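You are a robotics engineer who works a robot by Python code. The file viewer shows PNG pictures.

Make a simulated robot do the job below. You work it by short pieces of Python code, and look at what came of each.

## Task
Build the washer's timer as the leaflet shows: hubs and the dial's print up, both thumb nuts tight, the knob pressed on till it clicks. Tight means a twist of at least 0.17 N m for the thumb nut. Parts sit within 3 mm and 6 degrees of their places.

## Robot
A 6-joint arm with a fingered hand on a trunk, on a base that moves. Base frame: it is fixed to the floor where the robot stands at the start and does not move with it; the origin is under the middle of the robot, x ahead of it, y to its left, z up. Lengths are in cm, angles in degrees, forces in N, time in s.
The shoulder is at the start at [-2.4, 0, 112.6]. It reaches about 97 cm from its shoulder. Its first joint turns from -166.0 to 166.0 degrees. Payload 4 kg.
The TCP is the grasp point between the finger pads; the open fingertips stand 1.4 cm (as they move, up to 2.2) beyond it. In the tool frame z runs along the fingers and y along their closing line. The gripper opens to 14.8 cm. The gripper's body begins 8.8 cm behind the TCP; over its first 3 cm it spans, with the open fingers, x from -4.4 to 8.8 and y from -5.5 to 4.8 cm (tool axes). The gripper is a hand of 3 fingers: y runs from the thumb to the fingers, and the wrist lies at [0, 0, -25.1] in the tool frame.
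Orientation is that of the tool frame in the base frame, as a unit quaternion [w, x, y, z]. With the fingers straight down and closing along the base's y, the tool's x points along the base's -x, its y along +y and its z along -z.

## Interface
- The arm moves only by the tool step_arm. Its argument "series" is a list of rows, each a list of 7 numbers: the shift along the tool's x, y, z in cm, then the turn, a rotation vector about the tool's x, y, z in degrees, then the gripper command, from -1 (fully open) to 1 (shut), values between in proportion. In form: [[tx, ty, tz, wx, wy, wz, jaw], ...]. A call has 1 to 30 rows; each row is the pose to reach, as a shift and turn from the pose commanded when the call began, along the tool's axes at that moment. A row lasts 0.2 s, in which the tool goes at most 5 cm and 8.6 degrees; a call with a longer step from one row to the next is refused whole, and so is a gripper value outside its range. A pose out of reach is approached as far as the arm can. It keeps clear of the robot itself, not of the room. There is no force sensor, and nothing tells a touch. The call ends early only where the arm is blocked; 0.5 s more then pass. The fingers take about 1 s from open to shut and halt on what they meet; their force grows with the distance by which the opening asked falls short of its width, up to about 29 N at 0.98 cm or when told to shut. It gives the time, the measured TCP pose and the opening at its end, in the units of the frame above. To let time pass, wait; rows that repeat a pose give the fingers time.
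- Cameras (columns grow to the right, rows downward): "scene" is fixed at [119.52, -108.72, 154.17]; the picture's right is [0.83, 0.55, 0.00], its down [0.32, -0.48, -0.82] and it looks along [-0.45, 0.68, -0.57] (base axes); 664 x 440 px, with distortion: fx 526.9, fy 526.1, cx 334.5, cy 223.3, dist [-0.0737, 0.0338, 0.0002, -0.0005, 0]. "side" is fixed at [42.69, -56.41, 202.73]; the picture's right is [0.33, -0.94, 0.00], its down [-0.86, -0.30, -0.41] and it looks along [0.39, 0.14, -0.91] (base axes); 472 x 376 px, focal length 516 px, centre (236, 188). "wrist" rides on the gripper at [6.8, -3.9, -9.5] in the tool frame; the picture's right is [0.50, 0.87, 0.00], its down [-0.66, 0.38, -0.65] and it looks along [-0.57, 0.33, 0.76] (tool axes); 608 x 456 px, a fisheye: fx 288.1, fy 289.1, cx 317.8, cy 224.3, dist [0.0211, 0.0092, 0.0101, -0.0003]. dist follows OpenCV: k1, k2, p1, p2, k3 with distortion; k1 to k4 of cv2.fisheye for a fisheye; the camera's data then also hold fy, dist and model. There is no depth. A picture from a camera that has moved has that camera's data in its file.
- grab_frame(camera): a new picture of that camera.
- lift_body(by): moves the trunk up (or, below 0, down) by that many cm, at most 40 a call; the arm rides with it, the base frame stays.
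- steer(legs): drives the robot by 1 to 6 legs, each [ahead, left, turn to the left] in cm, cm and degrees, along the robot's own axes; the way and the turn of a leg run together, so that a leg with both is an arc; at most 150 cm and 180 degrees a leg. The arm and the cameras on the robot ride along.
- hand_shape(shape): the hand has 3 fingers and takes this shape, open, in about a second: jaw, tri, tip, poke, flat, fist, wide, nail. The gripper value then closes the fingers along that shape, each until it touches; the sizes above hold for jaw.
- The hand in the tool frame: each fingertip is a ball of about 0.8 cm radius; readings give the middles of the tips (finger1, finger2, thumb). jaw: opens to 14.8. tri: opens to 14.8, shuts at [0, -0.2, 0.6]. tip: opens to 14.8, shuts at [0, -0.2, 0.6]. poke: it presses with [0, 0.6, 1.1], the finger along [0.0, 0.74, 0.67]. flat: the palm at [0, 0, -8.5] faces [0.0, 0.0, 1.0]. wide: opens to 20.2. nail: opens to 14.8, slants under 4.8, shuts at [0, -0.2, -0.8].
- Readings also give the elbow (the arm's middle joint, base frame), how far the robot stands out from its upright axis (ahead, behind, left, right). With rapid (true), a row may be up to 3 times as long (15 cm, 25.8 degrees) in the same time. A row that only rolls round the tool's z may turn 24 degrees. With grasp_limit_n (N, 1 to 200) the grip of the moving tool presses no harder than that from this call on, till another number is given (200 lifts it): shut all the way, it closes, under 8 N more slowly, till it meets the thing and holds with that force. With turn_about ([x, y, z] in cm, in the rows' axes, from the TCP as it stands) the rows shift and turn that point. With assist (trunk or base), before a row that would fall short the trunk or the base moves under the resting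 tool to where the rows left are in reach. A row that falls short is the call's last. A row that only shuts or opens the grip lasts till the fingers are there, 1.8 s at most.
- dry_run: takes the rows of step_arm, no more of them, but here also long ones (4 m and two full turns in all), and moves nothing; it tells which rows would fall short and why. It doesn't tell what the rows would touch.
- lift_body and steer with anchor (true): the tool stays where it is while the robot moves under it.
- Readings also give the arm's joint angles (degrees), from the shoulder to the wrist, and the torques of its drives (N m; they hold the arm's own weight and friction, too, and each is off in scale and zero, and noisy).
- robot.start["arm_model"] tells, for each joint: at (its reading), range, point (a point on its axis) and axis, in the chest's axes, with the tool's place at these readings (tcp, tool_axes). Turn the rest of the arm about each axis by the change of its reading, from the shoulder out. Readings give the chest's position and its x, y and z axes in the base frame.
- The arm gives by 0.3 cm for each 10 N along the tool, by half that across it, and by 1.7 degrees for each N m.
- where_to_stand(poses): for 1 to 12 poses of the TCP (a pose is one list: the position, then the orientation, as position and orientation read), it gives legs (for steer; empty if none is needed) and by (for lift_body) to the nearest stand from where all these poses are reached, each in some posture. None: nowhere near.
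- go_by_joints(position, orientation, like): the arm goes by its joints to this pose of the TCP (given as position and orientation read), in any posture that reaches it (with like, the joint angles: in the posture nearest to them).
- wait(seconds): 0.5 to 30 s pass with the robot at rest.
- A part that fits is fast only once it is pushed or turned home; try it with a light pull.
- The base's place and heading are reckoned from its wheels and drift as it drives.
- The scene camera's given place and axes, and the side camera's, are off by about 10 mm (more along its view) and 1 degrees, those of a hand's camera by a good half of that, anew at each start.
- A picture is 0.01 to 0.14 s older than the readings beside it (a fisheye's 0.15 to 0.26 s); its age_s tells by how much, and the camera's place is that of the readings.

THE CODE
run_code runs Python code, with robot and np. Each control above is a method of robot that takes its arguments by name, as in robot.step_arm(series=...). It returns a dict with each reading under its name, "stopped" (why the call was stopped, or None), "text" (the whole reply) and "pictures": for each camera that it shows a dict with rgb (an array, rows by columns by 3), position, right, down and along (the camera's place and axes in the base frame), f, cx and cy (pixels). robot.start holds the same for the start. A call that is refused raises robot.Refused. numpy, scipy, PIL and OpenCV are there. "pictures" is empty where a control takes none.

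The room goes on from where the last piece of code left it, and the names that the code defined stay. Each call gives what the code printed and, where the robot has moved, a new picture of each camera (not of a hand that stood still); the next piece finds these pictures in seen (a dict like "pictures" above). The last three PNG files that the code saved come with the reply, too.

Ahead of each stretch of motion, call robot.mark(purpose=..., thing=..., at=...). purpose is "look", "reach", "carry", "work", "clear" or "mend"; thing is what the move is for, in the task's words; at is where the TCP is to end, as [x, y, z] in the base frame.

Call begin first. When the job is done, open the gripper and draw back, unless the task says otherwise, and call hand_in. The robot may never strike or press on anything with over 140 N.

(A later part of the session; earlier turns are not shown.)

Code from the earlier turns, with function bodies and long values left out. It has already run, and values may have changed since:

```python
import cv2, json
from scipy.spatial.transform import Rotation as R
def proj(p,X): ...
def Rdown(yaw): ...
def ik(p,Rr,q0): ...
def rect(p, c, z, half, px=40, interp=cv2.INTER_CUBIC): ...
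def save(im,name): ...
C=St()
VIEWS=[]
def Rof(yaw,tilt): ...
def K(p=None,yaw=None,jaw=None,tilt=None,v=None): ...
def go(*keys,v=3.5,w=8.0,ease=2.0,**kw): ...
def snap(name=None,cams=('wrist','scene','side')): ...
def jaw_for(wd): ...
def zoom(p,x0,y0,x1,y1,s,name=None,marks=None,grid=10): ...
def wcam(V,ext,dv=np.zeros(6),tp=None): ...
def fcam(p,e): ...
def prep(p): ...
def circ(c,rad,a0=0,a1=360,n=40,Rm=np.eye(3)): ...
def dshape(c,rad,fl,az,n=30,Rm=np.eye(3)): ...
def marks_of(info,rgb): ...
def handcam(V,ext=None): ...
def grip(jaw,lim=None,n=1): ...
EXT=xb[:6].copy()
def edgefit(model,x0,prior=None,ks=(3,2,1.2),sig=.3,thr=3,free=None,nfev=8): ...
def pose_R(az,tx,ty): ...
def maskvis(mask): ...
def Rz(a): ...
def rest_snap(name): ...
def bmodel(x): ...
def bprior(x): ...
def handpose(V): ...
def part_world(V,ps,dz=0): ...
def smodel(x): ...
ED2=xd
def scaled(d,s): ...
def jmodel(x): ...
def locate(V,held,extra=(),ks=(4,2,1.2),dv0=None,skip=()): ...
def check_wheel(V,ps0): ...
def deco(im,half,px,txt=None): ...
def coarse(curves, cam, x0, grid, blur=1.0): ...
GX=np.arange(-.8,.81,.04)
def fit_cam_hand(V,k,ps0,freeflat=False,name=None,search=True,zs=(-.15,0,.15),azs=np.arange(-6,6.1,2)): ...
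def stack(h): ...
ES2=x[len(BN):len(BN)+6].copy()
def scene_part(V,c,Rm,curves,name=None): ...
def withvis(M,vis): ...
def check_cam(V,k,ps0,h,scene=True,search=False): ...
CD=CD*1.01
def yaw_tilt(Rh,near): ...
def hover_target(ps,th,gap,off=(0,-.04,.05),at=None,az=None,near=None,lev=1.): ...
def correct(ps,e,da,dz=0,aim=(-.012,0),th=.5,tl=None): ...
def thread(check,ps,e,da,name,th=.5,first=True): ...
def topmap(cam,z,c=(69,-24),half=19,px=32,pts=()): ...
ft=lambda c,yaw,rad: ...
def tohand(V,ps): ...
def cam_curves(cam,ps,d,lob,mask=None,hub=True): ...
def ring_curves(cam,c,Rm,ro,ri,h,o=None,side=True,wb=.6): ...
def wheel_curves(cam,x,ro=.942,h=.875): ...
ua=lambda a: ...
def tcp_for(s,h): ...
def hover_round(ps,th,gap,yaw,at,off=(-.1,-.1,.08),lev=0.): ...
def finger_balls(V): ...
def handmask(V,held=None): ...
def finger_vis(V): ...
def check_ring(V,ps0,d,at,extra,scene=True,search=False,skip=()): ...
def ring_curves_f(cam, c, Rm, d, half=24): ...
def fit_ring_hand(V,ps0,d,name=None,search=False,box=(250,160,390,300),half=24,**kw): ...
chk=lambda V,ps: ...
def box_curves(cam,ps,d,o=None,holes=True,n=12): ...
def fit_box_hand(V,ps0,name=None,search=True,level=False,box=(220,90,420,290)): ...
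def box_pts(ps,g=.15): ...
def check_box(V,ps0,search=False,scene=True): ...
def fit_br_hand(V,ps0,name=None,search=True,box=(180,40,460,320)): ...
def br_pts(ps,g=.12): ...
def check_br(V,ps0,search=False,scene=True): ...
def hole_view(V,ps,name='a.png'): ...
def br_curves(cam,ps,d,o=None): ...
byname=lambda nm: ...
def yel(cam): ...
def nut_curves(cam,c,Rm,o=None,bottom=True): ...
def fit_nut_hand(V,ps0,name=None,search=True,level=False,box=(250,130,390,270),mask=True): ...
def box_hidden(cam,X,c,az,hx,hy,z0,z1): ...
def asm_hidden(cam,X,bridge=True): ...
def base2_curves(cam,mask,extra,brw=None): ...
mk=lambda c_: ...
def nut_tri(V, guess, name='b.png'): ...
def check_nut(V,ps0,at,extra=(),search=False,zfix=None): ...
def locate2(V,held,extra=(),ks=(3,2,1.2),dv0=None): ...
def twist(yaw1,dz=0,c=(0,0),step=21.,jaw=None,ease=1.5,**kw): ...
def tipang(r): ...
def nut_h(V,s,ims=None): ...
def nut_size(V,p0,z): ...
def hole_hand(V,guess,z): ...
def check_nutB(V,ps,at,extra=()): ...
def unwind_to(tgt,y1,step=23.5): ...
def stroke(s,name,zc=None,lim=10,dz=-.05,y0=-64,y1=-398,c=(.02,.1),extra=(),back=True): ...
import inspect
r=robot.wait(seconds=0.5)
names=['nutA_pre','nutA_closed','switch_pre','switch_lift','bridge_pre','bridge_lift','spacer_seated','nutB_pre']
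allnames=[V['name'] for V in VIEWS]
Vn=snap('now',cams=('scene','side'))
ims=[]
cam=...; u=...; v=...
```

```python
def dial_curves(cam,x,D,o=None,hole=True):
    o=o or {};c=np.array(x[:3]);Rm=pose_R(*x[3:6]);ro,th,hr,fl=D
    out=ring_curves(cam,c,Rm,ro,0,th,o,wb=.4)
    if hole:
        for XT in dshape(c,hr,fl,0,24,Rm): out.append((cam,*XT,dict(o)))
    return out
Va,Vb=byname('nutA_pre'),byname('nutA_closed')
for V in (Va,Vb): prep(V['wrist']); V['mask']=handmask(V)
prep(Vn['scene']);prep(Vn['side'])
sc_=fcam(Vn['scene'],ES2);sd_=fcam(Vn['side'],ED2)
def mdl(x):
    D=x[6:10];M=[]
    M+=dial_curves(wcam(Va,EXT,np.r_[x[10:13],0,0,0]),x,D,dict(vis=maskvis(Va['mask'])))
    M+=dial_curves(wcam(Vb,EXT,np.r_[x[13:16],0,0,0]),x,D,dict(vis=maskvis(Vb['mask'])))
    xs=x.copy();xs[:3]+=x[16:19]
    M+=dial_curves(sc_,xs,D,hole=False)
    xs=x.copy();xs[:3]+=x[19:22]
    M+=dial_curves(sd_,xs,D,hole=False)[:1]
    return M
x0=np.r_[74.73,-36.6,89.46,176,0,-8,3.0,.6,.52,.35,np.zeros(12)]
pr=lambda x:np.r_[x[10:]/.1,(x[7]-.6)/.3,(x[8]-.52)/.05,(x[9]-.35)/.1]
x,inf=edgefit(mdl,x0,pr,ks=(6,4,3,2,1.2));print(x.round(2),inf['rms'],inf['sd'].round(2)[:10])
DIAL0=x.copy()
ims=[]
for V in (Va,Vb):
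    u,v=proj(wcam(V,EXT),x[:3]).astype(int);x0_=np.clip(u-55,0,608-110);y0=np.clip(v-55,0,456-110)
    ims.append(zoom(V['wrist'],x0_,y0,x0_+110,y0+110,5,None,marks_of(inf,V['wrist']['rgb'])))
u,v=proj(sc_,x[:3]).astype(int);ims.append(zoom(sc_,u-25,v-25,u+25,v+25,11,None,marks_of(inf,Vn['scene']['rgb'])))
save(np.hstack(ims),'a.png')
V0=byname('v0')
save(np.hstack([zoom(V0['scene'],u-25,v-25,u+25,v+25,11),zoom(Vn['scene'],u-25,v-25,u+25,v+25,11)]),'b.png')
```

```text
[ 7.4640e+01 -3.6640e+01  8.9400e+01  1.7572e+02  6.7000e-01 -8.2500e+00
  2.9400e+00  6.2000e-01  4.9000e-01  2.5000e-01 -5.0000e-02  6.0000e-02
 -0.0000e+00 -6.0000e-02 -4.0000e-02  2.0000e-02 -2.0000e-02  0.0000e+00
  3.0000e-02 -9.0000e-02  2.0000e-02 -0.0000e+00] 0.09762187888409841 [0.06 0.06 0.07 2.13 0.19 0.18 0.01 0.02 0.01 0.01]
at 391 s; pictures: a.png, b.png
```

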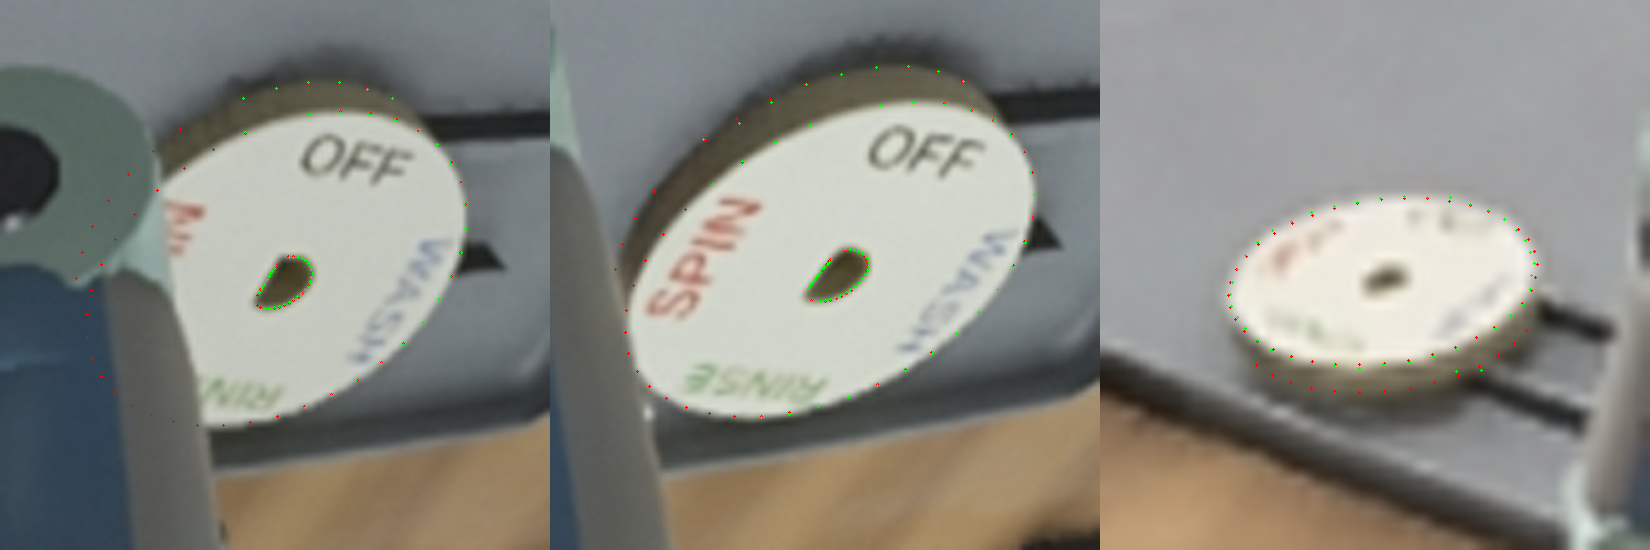

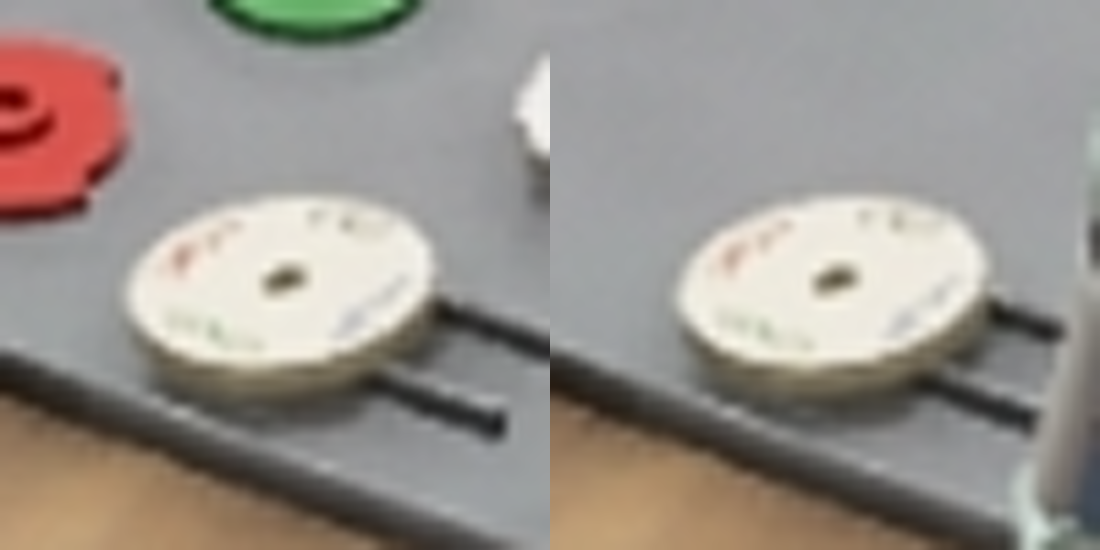

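```python
for n in ['wheel_closed','wheel_hover','blue_closed','blue_hover','red_closed','red_lift','red_lift2','red_hover','yellow_down','yellow_lift','yellow_lift2','yellow_closed','yellow_hover','green_closed','green_lift','green_closed2','green_lift2','green_hover','spacer_closed','spacer_closed2']:
    V=byname(n);print(n,V['p'].round(2),round(V['yaw']),V['r']['fingertips'],V['r'].get('opening'),[k for k in V if k not in('name','p','R','yaw','r','wrist','scene','side','tp','mask','binfo')])
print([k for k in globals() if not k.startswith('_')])
save(np.vstack([np.hstack([byname(n)['wrist']['rgb'] for n in ns]) for ns in (['wheel_hover','blue_hover','red_hover'],['yellow_hover','green_hover','green_lift'])]),'a.png')
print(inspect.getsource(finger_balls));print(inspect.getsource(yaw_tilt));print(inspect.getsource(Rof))
```

```text
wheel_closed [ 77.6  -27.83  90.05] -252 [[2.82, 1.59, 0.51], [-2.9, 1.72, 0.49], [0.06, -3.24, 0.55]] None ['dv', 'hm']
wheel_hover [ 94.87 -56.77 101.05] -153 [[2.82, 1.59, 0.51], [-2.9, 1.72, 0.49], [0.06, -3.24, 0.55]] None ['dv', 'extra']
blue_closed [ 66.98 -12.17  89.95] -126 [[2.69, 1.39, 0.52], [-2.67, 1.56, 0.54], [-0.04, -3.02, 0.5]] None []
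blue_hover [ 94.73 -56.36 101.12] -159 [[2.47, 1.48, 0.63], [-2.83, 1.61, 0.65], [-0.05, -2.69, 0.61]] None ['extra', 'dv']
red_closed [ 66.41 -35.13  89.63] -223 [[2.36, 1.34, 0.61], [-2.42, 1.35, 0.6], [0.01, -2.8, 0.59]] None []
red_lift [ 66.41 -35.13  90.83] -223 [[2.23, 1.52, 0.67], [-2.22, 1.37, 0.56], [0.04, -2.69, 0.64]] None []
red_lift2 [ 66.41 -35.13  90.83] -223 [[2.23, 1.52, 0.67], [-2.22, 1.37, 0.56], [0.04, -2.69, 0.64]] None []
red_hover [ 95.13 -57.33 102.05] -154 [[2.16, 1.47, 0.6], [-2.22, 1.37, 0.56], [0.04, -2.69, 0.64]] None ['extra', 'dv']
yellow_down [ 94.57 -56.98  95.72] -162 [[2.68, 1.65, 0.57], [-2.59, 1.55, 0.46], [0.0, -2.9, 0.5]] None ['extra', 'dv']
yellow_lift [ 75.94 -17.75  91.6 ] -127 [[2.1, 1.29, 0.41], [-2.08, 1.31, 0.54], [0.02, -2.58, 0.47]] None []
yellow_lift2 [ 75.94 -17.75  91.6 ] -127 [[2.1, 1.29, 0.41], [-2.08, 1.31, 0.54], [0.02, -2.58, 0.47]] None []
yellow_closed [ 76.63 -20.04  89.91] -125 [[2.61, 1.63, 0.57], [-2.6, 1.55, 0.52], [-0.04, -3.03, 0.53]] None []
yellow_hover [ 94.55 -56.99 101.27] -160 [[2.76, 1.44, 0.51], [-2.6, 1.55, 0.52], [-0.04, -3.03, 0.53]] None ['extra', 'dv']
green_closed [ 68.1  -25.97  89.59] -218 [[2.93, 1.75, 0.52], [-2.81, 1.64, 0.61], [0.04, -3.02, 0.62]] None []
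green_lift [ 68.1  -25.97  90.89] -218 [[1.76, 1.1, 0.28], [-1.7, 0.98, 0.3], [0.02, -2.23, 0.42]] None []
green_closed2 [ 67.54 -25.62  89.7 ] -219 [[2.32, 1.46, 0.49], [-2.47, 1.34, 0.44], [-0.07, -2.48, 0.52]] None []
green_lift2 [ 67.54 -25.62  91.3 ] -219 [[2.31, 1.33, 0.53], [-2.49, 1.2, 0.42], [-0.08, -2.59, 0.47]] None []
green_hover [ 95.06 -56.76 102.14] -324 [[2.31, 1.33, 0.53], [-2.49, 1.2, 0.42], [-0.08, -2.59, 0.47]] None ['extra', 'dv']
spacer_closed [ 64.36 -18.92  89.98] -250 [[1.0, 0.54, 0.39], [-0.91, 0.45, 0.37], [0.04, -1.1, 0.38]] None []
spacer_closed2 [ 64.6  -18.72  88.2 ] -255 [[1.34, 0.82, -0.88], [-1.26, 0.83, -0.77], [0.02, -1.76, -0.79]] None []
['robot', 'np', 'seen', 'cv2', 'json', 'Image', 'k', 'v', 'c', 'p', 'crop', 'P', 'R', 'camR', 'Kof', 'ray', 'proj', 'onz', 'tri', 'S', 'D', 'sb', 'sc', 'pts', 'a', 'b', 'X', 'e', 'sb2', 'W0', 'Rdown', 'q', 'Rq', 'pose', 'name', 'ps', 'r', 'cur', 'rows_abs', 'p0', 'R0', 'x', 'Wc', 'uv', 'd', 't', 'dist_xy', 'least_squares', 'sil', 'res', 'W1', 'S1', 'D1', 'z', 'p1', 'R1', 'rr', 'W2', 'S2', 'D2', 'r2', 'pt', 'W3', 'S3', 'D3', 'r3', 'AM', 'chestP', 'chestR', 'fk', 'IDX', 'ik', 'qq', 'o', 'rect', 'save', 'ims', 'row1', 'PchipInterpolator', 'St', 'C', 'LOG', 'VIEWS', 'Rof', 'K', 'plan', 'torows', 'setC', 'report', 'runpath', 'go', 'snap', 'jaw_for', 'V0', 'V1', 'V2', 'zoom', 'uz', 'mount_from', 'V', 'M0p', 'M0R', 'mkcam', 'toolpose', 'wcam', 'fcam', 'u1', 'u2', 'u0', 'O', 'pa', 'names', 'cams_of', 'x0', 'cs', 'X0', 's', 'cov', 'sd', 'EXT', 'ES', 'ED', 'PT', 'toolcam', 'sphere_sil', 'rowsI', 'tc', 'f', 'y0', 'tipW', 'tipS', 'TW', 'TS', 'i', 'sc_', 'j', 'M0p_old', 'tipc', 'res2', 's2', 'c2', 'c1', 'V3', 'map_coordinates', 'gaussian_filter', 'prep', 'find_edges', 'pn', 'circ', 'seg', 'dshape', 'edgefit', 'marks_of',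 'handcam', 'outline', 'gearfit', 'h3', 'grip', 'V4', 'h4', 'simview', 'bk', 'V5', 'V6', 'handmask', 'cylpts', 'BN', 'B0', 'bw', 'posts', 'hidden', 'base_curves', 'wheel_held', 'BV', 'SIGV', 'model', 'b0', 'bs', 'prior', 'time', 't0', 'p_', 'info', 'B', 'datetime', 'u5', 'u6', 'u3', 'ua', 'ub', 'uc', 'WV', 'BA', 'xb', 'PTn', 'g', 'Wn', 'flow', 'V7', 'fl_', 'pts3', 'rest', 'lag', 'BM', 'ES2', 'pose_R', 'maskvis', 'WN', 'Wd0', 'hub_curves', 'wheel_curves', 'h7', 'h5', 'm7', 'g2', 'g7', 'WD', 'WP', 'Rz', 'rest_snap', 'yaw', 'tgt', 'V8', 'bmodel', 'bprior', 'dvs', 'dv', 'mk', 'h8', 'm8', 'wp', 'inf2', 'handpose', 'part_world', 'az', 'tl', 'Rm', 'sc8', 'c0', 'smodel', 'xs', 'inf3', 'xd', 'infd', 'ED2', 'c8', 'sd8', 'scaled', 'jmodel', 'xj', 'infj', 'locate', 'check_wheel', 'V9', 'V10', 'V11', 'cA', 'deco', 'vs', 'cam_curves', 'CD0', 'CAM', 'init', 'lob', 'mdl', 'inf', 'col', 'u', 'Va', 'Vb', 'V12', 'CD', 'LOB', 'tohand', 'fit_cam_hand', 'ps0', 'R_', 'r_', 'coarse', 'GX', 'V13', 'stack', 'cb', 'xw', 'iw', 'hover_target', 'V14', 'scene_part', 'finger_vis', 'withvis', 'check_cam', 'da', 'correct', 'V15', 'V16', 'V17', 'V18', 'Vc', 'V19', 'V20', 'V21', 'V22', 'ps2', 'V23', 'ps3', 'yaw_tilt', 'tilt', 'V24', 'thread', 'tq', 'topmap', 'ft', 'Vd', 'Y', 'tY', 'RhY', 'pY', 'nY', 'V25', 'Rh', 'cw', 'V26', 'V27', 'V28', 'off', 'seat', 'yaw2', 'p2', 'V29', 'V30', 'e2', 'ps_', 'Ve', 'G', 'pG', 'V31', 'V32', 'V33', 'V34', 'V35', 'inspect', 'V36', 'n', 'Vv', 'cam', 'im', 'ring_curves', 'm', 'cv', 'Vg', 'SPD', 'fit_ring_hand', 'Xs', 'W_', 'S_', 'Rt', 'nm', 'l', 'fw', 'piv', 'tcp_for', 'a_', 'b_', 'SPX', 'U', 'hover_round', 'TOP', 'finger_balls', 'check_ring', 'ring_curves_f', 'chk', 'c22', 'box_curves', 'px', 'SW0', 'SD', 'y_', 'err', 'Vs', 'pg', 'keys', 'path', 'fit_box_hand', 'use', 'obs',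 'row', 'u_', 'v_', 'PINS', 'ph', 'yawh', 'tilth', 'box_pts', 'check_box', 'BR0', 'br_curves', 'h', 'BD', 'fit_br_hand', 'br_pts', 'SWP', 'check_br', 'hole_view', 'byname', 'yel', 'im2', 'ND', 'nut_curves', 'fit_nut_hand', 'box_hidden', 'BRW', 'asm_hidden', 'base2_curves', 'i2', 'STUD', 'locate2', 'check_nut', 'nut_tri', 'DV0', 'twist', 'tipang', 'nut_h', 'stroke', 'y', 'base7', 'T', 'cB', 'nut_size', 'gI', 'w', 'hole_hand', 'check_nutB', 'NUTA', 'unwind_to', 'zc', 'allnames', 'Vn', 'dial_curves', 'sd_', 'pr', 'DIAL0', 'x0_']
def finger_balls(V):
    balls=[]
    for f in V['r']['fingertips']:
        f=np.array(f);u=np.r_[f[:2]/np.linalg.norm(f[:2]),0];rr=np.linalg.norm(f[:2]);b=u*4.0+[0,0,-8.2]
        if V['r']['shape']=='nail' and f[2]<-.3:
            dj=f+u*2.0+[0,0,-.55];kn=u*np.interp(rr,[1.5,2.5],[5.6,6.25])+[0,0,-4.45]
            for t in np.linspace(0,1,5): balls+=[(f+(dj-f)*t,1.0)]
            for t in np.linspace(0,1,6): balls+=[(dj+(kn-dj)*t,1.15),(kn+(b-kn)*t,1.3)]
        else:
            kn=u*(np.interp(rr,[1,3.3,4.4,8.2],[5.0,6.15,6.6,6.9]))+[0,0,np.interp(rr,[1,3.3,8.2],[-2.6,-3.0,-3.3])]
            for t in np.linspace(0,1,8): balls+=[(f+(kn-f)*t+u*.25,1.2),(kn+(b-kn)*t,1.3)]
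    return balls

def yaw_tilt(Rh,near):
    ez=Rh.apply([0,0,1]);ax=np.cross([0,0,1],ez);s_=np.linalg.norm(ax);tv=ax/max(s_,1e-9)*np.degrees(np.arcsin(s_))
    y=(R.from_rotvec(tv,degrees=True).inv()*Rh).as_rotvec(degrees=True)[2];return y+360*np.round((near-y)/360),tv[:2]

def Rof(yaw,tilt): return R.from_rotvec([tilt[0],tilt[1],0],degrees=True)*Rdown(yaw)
at 391 s; pictures: a.png
```

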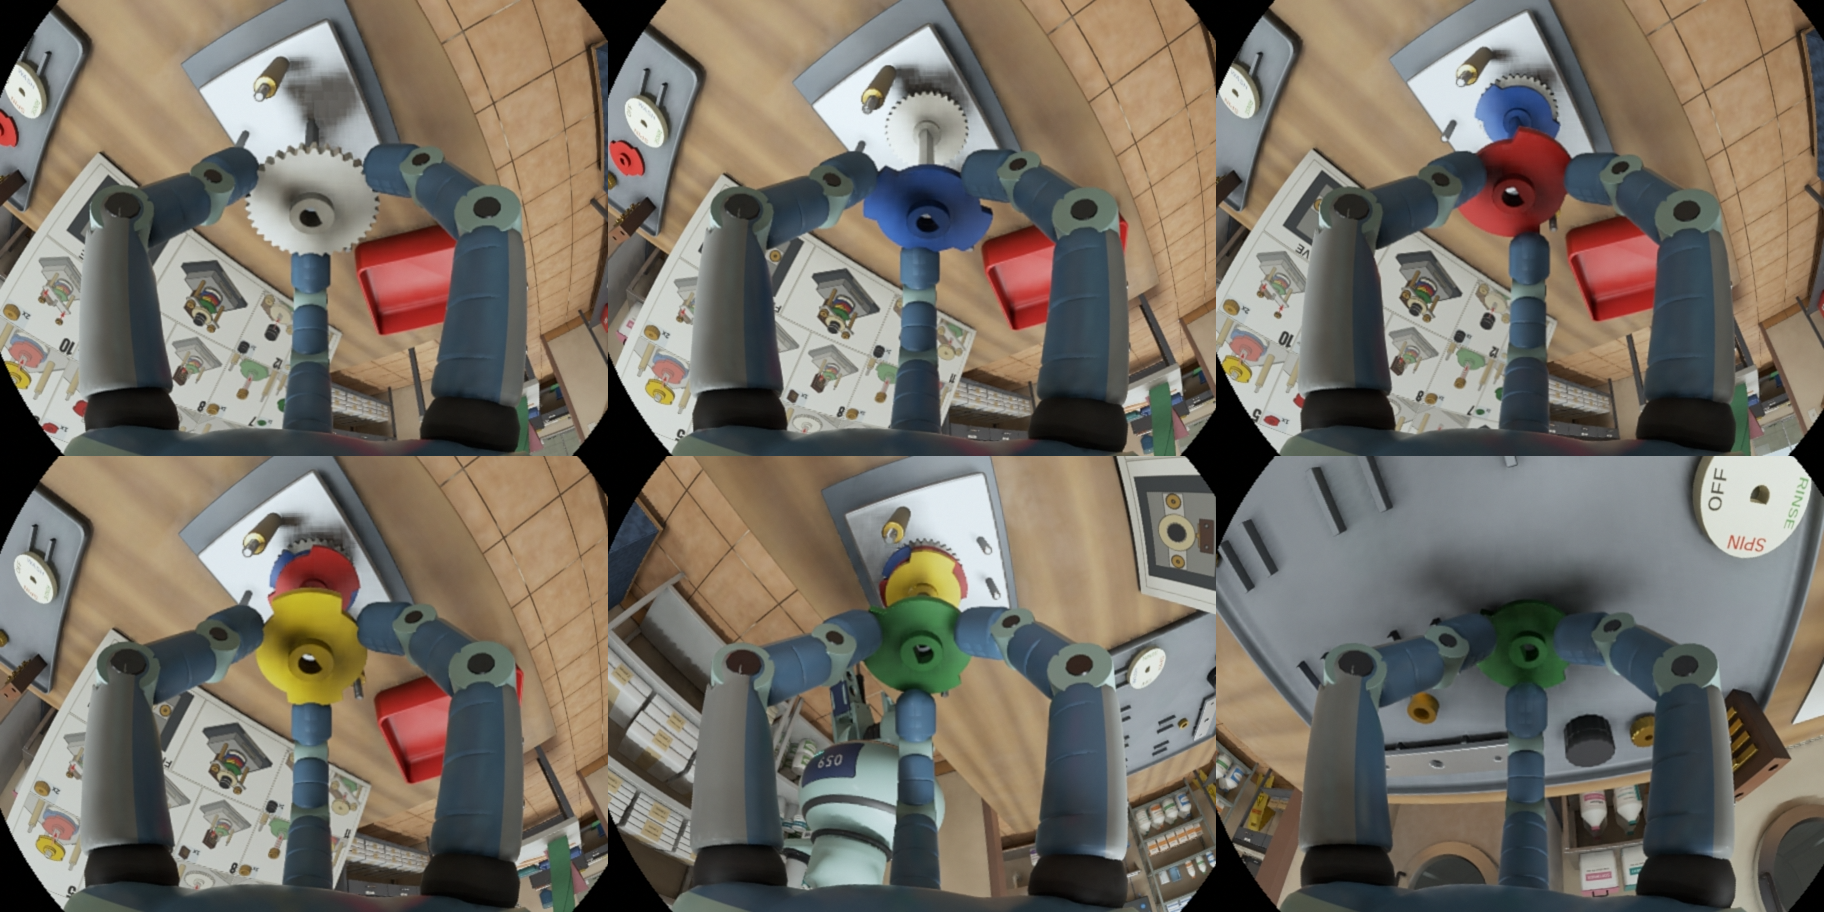

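```python
DD=np.array([2.94,.62,.515,.265])
dP=DIAL0[:6].copy();nD=pose_R(*dP[3:6])[:,2]
yawD=-274.3
print(ik.__doc__)
robot.mark(purpose="clear",thing="thumb nut",at=[95.7,-52.0,102.0])
grip(jaw_for(3.0),lim=10)
go(K(C.p+[0,0,1.9]),v=2.0,ease=1)
pre=dP[:3]+nD*3.2
robot.mark(purpose="reach",thing="dial",at=[float(a) for a in (dP[:3]+nD*1.0).round(2)])
go(K([91.5,-48.5,102.6],yaw=-287,jaw=jaw_for(4)),K([78,-38,98.5],yaw=yawD-1,tilt=dP[4:6]*.9,jaw=jaw_for(6.7)),K(pre,yaw=yawD,tilt=dP[4:6],v=2.2))
V=rest_snap('dial_pre');print(V['r']['fingertips'],V['r']['joint torques'])
def fit_dial_hand(V,ps0,name=None,search=True,zs=(-.15,0,.15),D=None):
    D=DD if D is None else D
    h=handcam(V);m=handmask(V);cv=lambda x:dial_curves(h,x,D,dict(vis=maskvis(m)))
    x0=coarse(cv,h,ps0,{0:GX,1:GX,2:zs}) if search else ps0
    ps,inf=edgefit(cv,x0,lambda x:np.r_[(x[4:6]-ps0[4:6])/5,(x[2]-ps0[2])/.3,(x[3]-ps0[3])/10],ks=(2.5,2,1.5,1.2),thr=2)
    print('dial in hand',ps.round(3).tolist(),'rms',round(inf['rms'],3),inf['n'],'sd',inf['sd'].round(2))
    if name:
        u,v=proj(h,ps[:3]).astype(int);zoom(V['wrist'],u-90,v-75,u+90,v+75,6,name,marks_of(inf,V['wrist']['rgb']))
    return ps
ps0=tohand(V,dP);print(ps0.round(2))
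ps=fit_dial_hand(V,ps0,'a.png')
```

```text
None
t 392.8 cmd [ 95.71 -52.02  99.83] -290.0 err [-0.12 -0.08  0.03] [ 0.23 -0.12  0.05] w 2.92 q [48.8, 18.9, 0.0, 108.0, 7.7, 48.5, 57.8] stopped None {}
[[1.82, 0.99, 0.51], [-1.93, 1.12, 0.61], [0.02, -2.27, 0.56]]
t 393.7 cmd [ 95.71 -52.02 101.73] -290.0 err [-0.16  0.02  0.06] [ 0.07 -0.09  0.05] w 3.04 q [49.3, 17.2, 0.0, 106.9, 7.4, 51.4, 57.7] stopped None {}
t 396.6 cmd [ 74.18 -36.67  92.57] -274.3 err [0.09 0.03 0.06] [-0.09  0.03  0.07] w 6.73 q [75.4, 47.1, 0.0, 76.1, 10.0, 63.5, 14.8] stopped None {}
t 397.1 cmd [ 74.18 -36.67  92.57] -274.3 err [0.11 0.01 0.09] [-0.09  0.03 -0.01] w 6.73 q [75.4, 47.0, 0.0, 76.3, 10.0, 63.3, 14.8] stopped None {}
[[3.58, 2.05, 0.62], [-3.54, 2.1, 0.55], [0.07, -4.08, 0.59]] [3.75, -22.48, 1.02, -6.19, -0.14, 0.19, 0.15]
[-0.    0.   -3.2  90.02 -0.    0.  ]
dial in hand [0.17, 0.01, -3.417, 90.026, -0.312, -0.318] rms 0.109 87 sd [0.01 0.01 0.02 1.76 0.24 0.25]
at 397 s; pictures: scene, wrist, side, a.png
```

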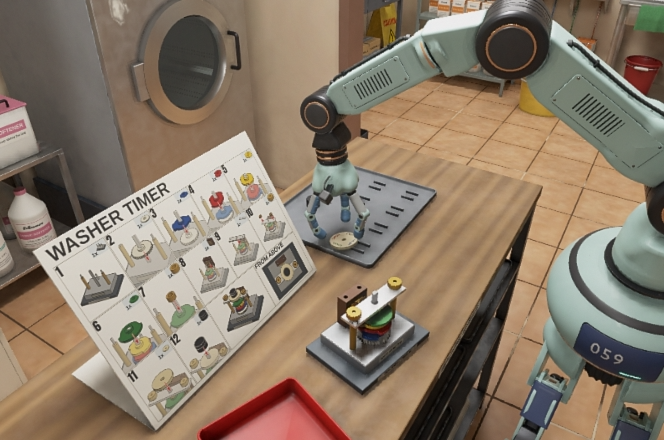

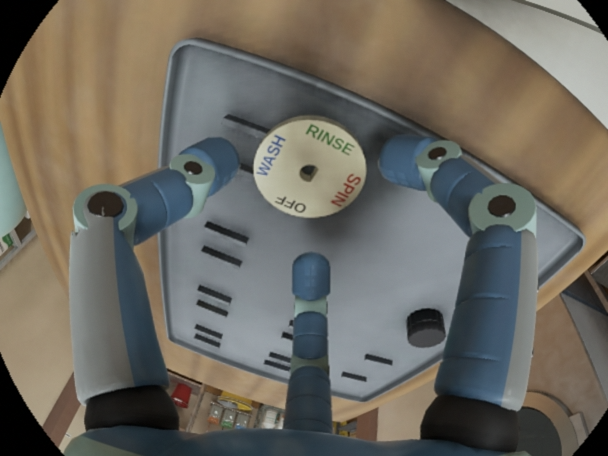

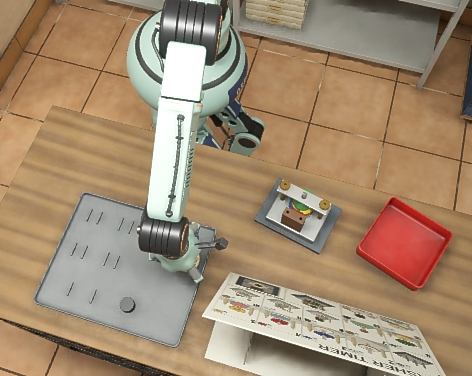

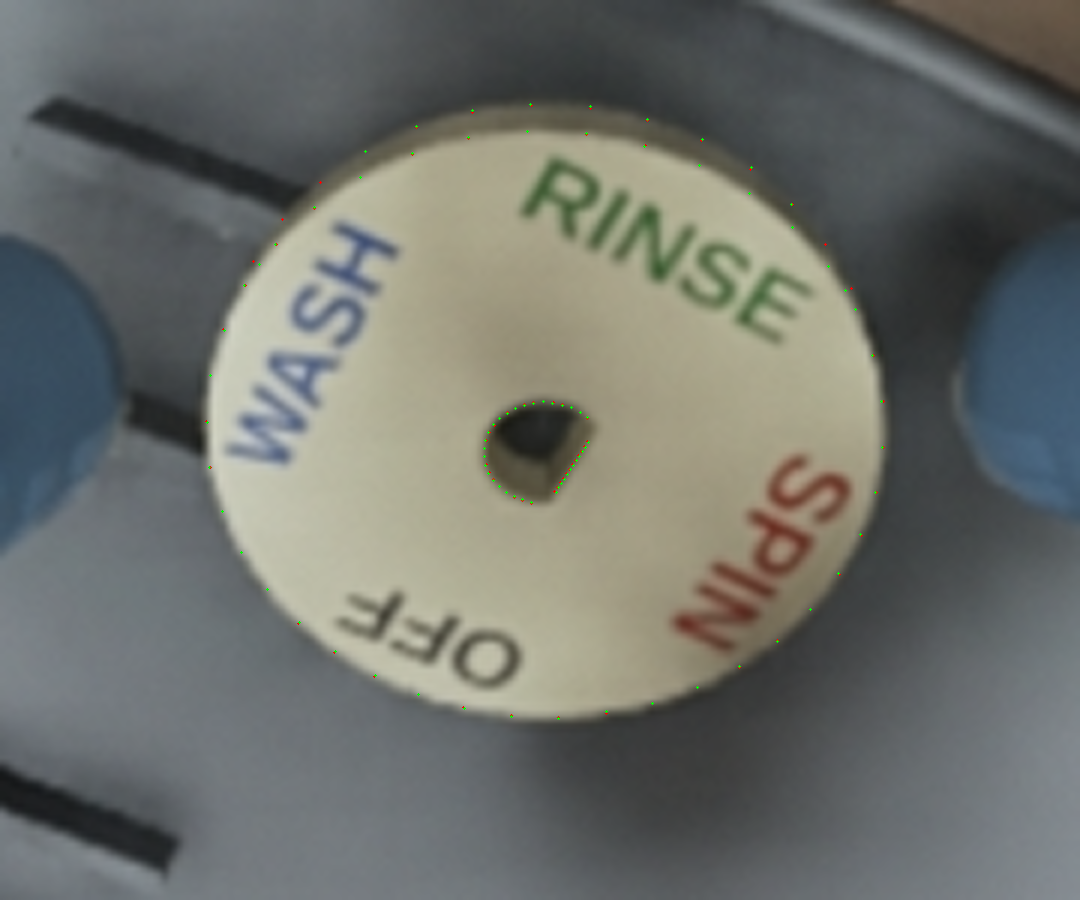

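```python
Rh=C.R*Rdown(0).inv()
pgD=C.p+Rh.apply([.11,-.07,-2.30])
go(K(pgD,jaw=jaw_for(6.5),v=1.0),ease=1.5)
print(C.last['fingertips'],C.last['joint torques'])
grip(1,lim=6)
V=rest_snap('dial_closed');print(V['r']['fingertips'],V['r']['joint torques'])
ps=fit_dial_hand(V,np.r_[.03,.1,-1.1,90,0,0],'a.png',zs=(-.3,-.15,0,.15))
```

```text
t 398.2 cmd [ 74.59 -36.54  90.3 ] -274.3 err [ 0.08 -0.08  0.09] [ 0.08  0.02 -0.  ] w 6.55 q [75.1, 48.2, 0.0, 78.2, 10.3, 60.2, 14.5] stopped None {}
[[3.55, 2.08, 0.62], [-3.45, 2.06, 0.7], [0.07, -4.08, 0.59]] [4.02, -21.87, 0.75, -6.58, -0.11, 0.12, 0.09]
t 399.1 cmd [ 74.59 -36.54  90.3 ] -274.3 err [ 0.07 -0.08  0.12] [-0.09  0.03  0.07] w 5.21 q [75.1, 48.2, 0.0, 78.2, 10.4, 60.1, 14.5] stopped None {}
[[3.01, 1.65, 0.59], [-3.0, 1.69, 0.61], [-0.03, -3.29, 0.57]]
t 399.6 cmd [ 74.59 -36.54  90.3 ] -274.3 err [ 0.08 -0.07  0.13] [-0.09  0.03  0.07] w 5.27 q [75.1, 48.2, 0.0, 78.3, 10.3, 60.2, 14.5] stopped None {}
[[3.01, 1.65, 0.59], [-3.0, 1.69, 0.61], [-0.03, -3.29, 0.57]] [3.68, -21.43, 0.7, -5.85, -0.12, 0.2, 0.14]
dial in hand [0.093, 0.152, -0.999, 88.378, -0.364, -0.28] rms 0.107 73 sd [0.01 0.01 0.02 1.83 0.22 0.26]
at 400 s; pictures: scene, wrist, side, a.png
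```

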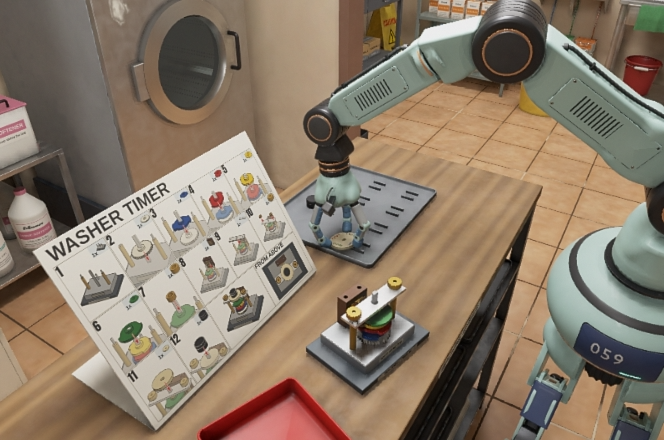

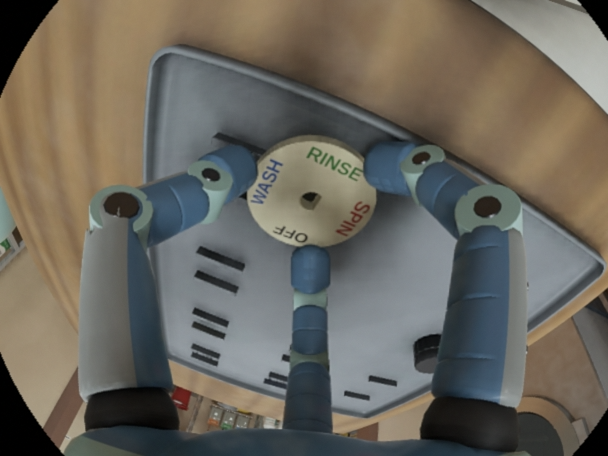

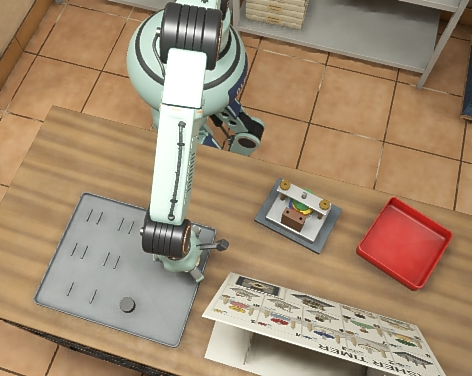

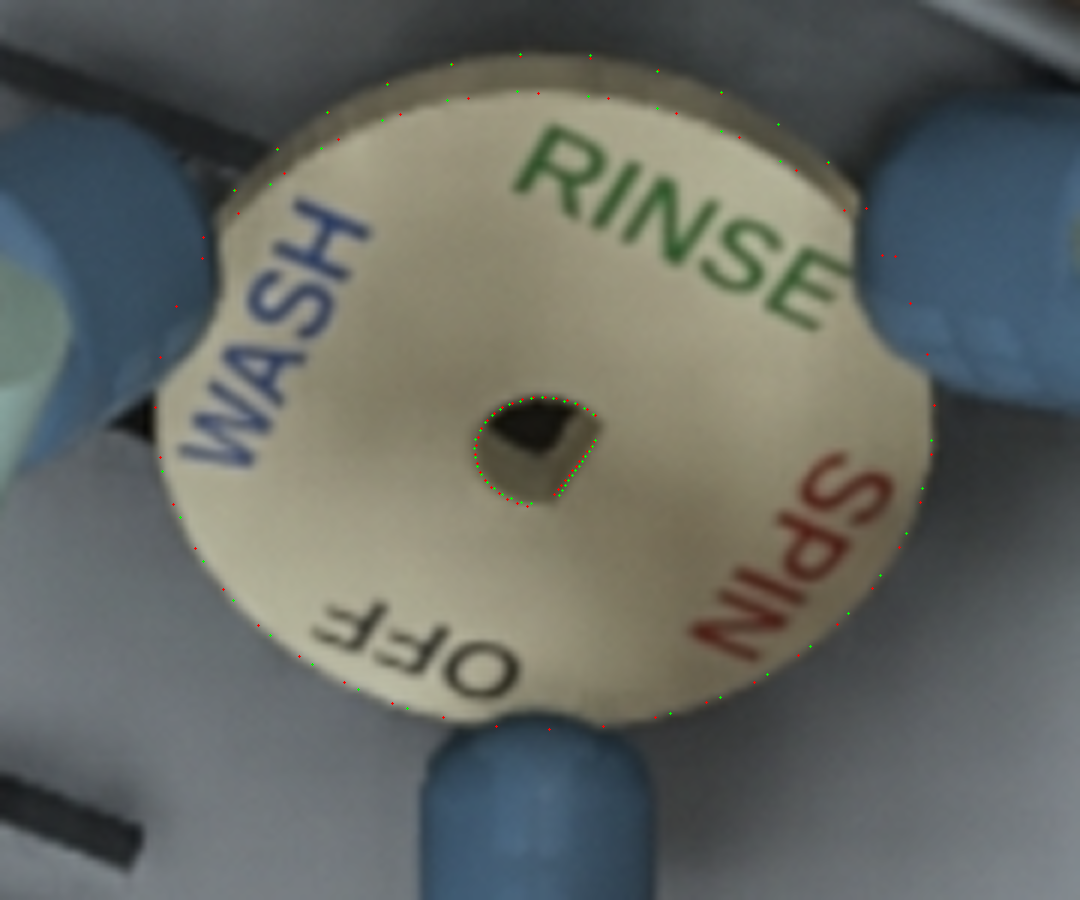

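```python
robot.mark(purpose="carry",thing="dial",at=[94.8,-56.9,100.0])
go(K(C.p+nD*1.8,v=.8),ease=1)
V=rest_snap('dial_lift');print(V['r']['fingertips'],V['r']['joint torques'])
ps=fit_dial_hand(V,np.r_[.06,.12,-1.25,89,0,0],'a.png',zs=(-.3,-.15,0,.15))
```

```text
t 400.9 cmd [ 74.33 -36.56  92.09] -274.3 err [ 0.27 -0.07  0.02] [-0.09  0.03  0.07] w 2.75 q [75.3, 46.9, 0.0, 77.6, 10.1, 62.1, 14.7] stopped None {}
t 401.5 cmd [ 74.33 -36.56  92.09] -274.3 err [ 0.26 -0.08  0.01] [-0.09  0.03  0.07] w 0.67 q [75.3, 46.9, 0.0, 77.6, 10.1, 62.1, 14.7] stopped None {}
[[1.06, 0.63, 0.64], [-1.07, 0.6, 0.63], [0.02, -1.06, 0.56]] [3.79, -21.81, 0.63, -6.56, -0.15, 0.18, 0.16]
dial in hand [-0.502, -0.254, -1.304, 83.961, 3.006, -4.019] rms 0.127 22 sd [0.05 0.03 0.11 2.12 1.18 0.97]
at 402 s; pictures: scene, wrist, side, a.png
```

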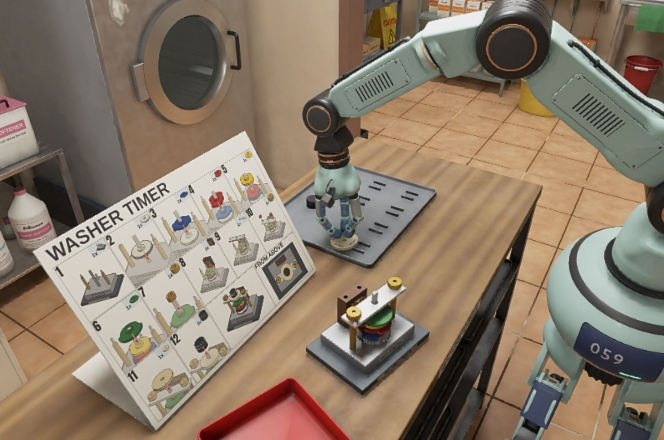

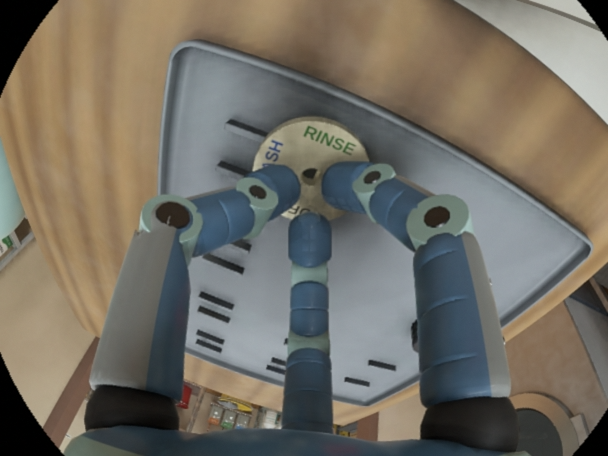

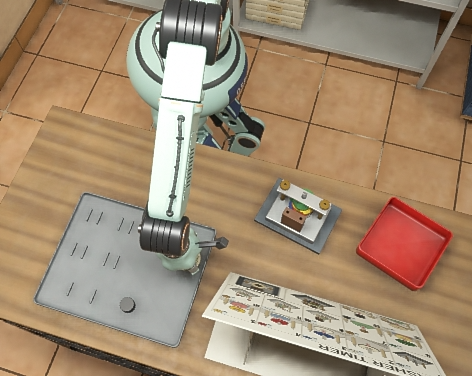

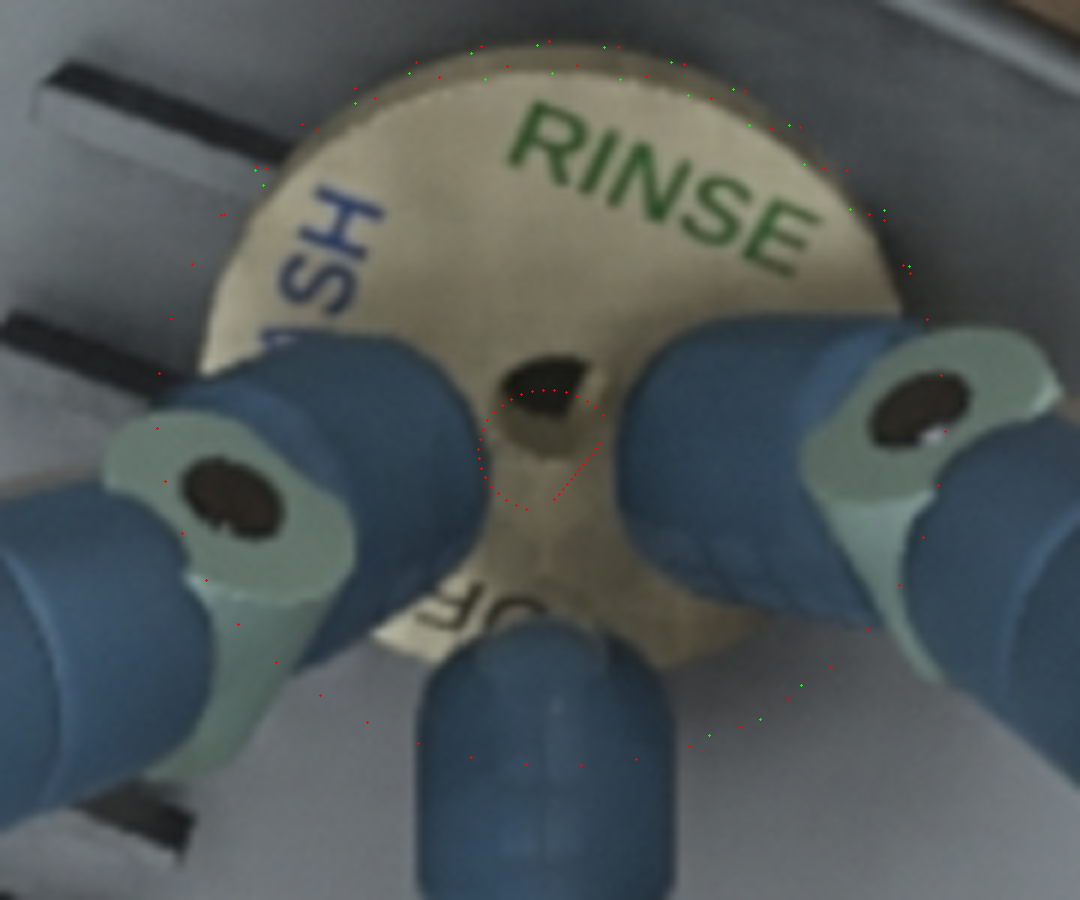

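```python
ps=fit_dial_hand(V,np.r_[.06,.12,-2.75,89,0,0],'a.png',zs=(-.15,0,.15))
def pw(V,ps):
    p,Rt=V['tp'];Rh=Rt*Rdown(0).inv();return p+Rh.apply(ps[:3]),yaw_tilt(Rh*R.from_matrix(pose_R(*ps[3:6])),176)
print(pw(V,ps))
for n,p0 in (('dial_pre',[0.17, 0.01, -3.417, 90.026, -0.312, -0.318]),('dial_closed',[0.093, 0.152, -0.999, 88.378, -0.364, -0.28])):
    print(n,pw(byname(n),np.array(p0)))
for n,k,p0 in (('red_hover','red',None),('green_hover','green',None),('red_closed','red',None),('green_closed2','green',None)):
    Vv=byname(n);prep(Vv['wrist']);h=handcam(Vv);m=handmask(Vv);best=None
    cv=lambda x:ring_curves(h,np.r_[x[:3]]+[0,0,CD[3]],np.eye(3),CD[2],0,0)+[(h,*circ(x[:3],CD[0],0,360,60),dict(vis=maskvis(m))),(h,*circ(x[:3],CD[1],0,360,60),dict(vis=maskvis(m)))]
    x0=coarse(cv,h,np.r_[0,0,-1.3],{0:GX*1.5,1:GX*1.5,2:np.arange(-.4,.41,.1)});x,inf=edgefit(cv,x0,None,ks=(2,1.2),thr=2);print(n,x.round(2),inf['rms'],inf['n'],Vv['r']['fingertips'])
```

```text
dial in hand [-0.03, 0.038, -2.806, 88.999, 0.168, -0.382] rms 0.075 39 sd [ 0.01  0.01  0.03 10.    0.91  0.68]
(array([ 74.95373493, -36.56786461,  89.37658586]), (np.float64(174.7973496289974), array([ 1.02498341, -8.02718936])))
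dial_pre (array([ 74.73361752, -36.48312306,  89.29779677]), (np.float64(175.7779039958398), array([ 0.88702891, -8.52369465])))
dial_closed (array([ 74.69142298, -36.51769087,  89.42973444]), (np.float64(174.11021276597594), array([ 0.85397493, -8.59223921])))
red_hover [ 0.12 -0.57 -1.35] 0.2752130583576365 72 [[2.16, 1.47, 0.6], [-2.22, 1.37, 0.56], [0.04, -2.69, 0.64]]
green_hover [-0.2   0.1  -1.37] 0.20039341537180058 78 [[2.31, 1.33, 0.53], [-2.49, 1.2, 0.42], [-0.08, -2.59, 0.47]]
red_closed [ 0.1  -0.67 -1.19] 0.24091140466712713 69 [[2.36, 1.34, 0.61], [-2.42, 1.35, 0.6], [0.01, -2.8, 0.59]]
green_closed2 [-0.23  0.22 -1.32] 0.18325634716548073 74 [[2.32, 1.46, 0.49], [-2.47, 1.34, 0.44], [-0.07, -2.48, 0.52]]
at 402 s; pictures: a.png
```

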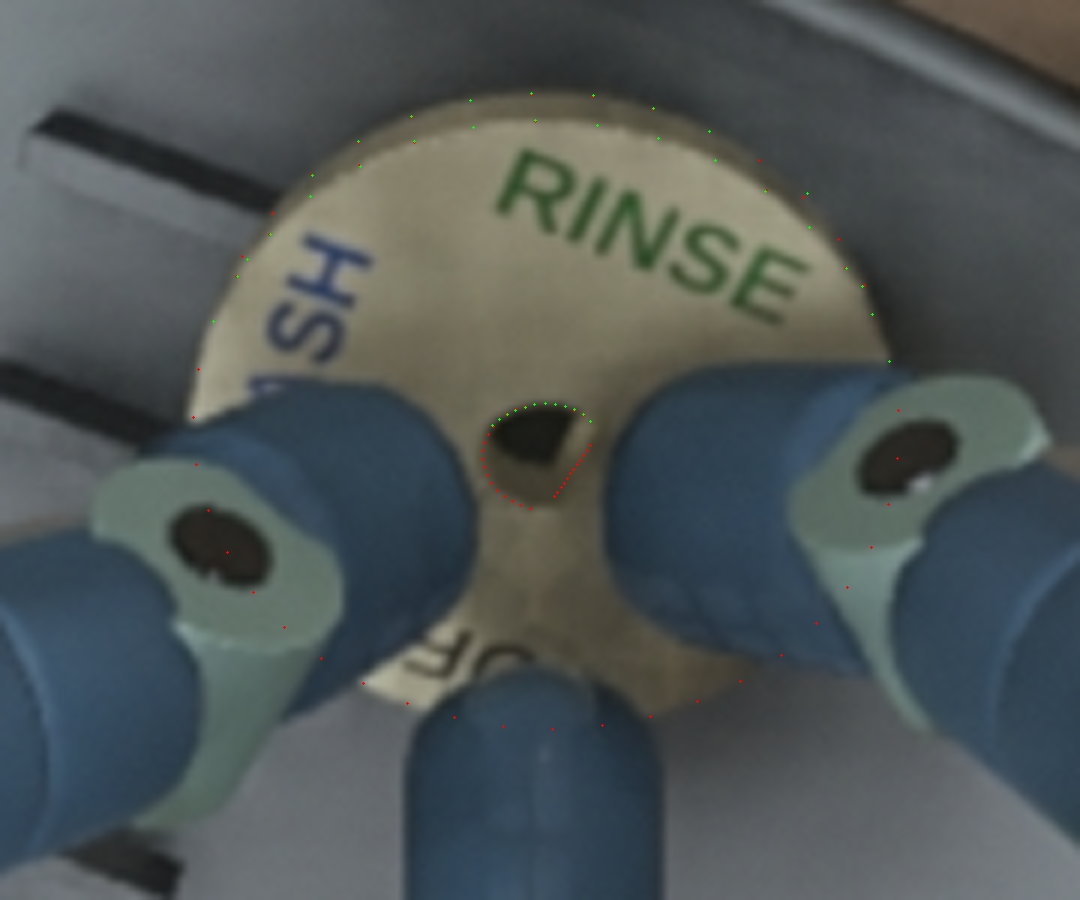

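```python
robot.mark(purpose="mend",thing="dial",at=[74.8,-36.6,90.55])
go(K(C.p+[.15,0,-.15],jaw=jaw_for(6.2)),K([74.80,-36.56,90.55],v=.8),ease=1)
print(C.last['fingertips'],C.last['joint torques'])
grip(1,lim=9)
V=rest_snap('dial_closed2');print(V['r']['fingertips'],np.hypot(*np.array(V['r']['fingertips'])[:,:2].T).round(2),V['r']['joint torques'])
ps=fit_dial_hand(V,np.r_[.03,.1,-1.3,89,0,0],'a.png',zs=(-.15,0,.15));print(pw(V,ps))
```

```text
t 403.4 cmd [ 74.8  -36.56  90.55] -274.3 err [ 0.17  0.03 -0.09] [-0.    0.1  -0.01] w 6.15 q [75.1, 47.8, 0.0, 78.7, 10.4, 60.1, 14.5] stopped None {}
[[3.33, 2.02, 0.59], [-3.48, 1.95, 0.6], [0.05, -3.93, 0.6]] [4.17, -21.71, 0.69, -5.83, -0.07, 0.1, 0.13]
t 404.7 cmd [ 74.8  -36.56  90.55] -274.3 err [-0.05 -0.07  0.2 ] [-0.    0.27  0.08] w 4.64 q [75.1, 47.8, 0.0, 78.4, 10.3, 60.4, 14.6] stopped None {}
[[2.63, 1.47, 0.44], [-2.58, 1.48, 0.54], [-0.03, -2.84, 0.33]]
t 405.2 cmd [ 74.8  -36.56  90.55] -274.3 err [-0.04 -0.07  0.2 ] [-0.01  0.11  0.08] w 4.6 q [75.1, 47.8, 0.0, 78.3, 10.4, 60.5, 14.6] stopped None {}
[[2.63, 1.47, 0.44], [-2.58, 1.48, 0.54], [0.0, -2.76, 0.45]] [3.01 2.97 2.76] [3.27, -19.06, 0.77, -4.78, -0.14, 0.33, 0.14]
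dial in hand [0.055, -0.023, -1.363, 93.083, -0.902, -0.227] rms 0.114 69 sd [0.02 0.01 0.03 1.84 0.26 0.32]
(array([ 74.9384789 , -36.62101266,  89.40008396]), (np.float64(178.8704689986755), array([ 0.76949364, -8.98437063])))
at 405 s; pictures: scene, wrist, side, a.png
```

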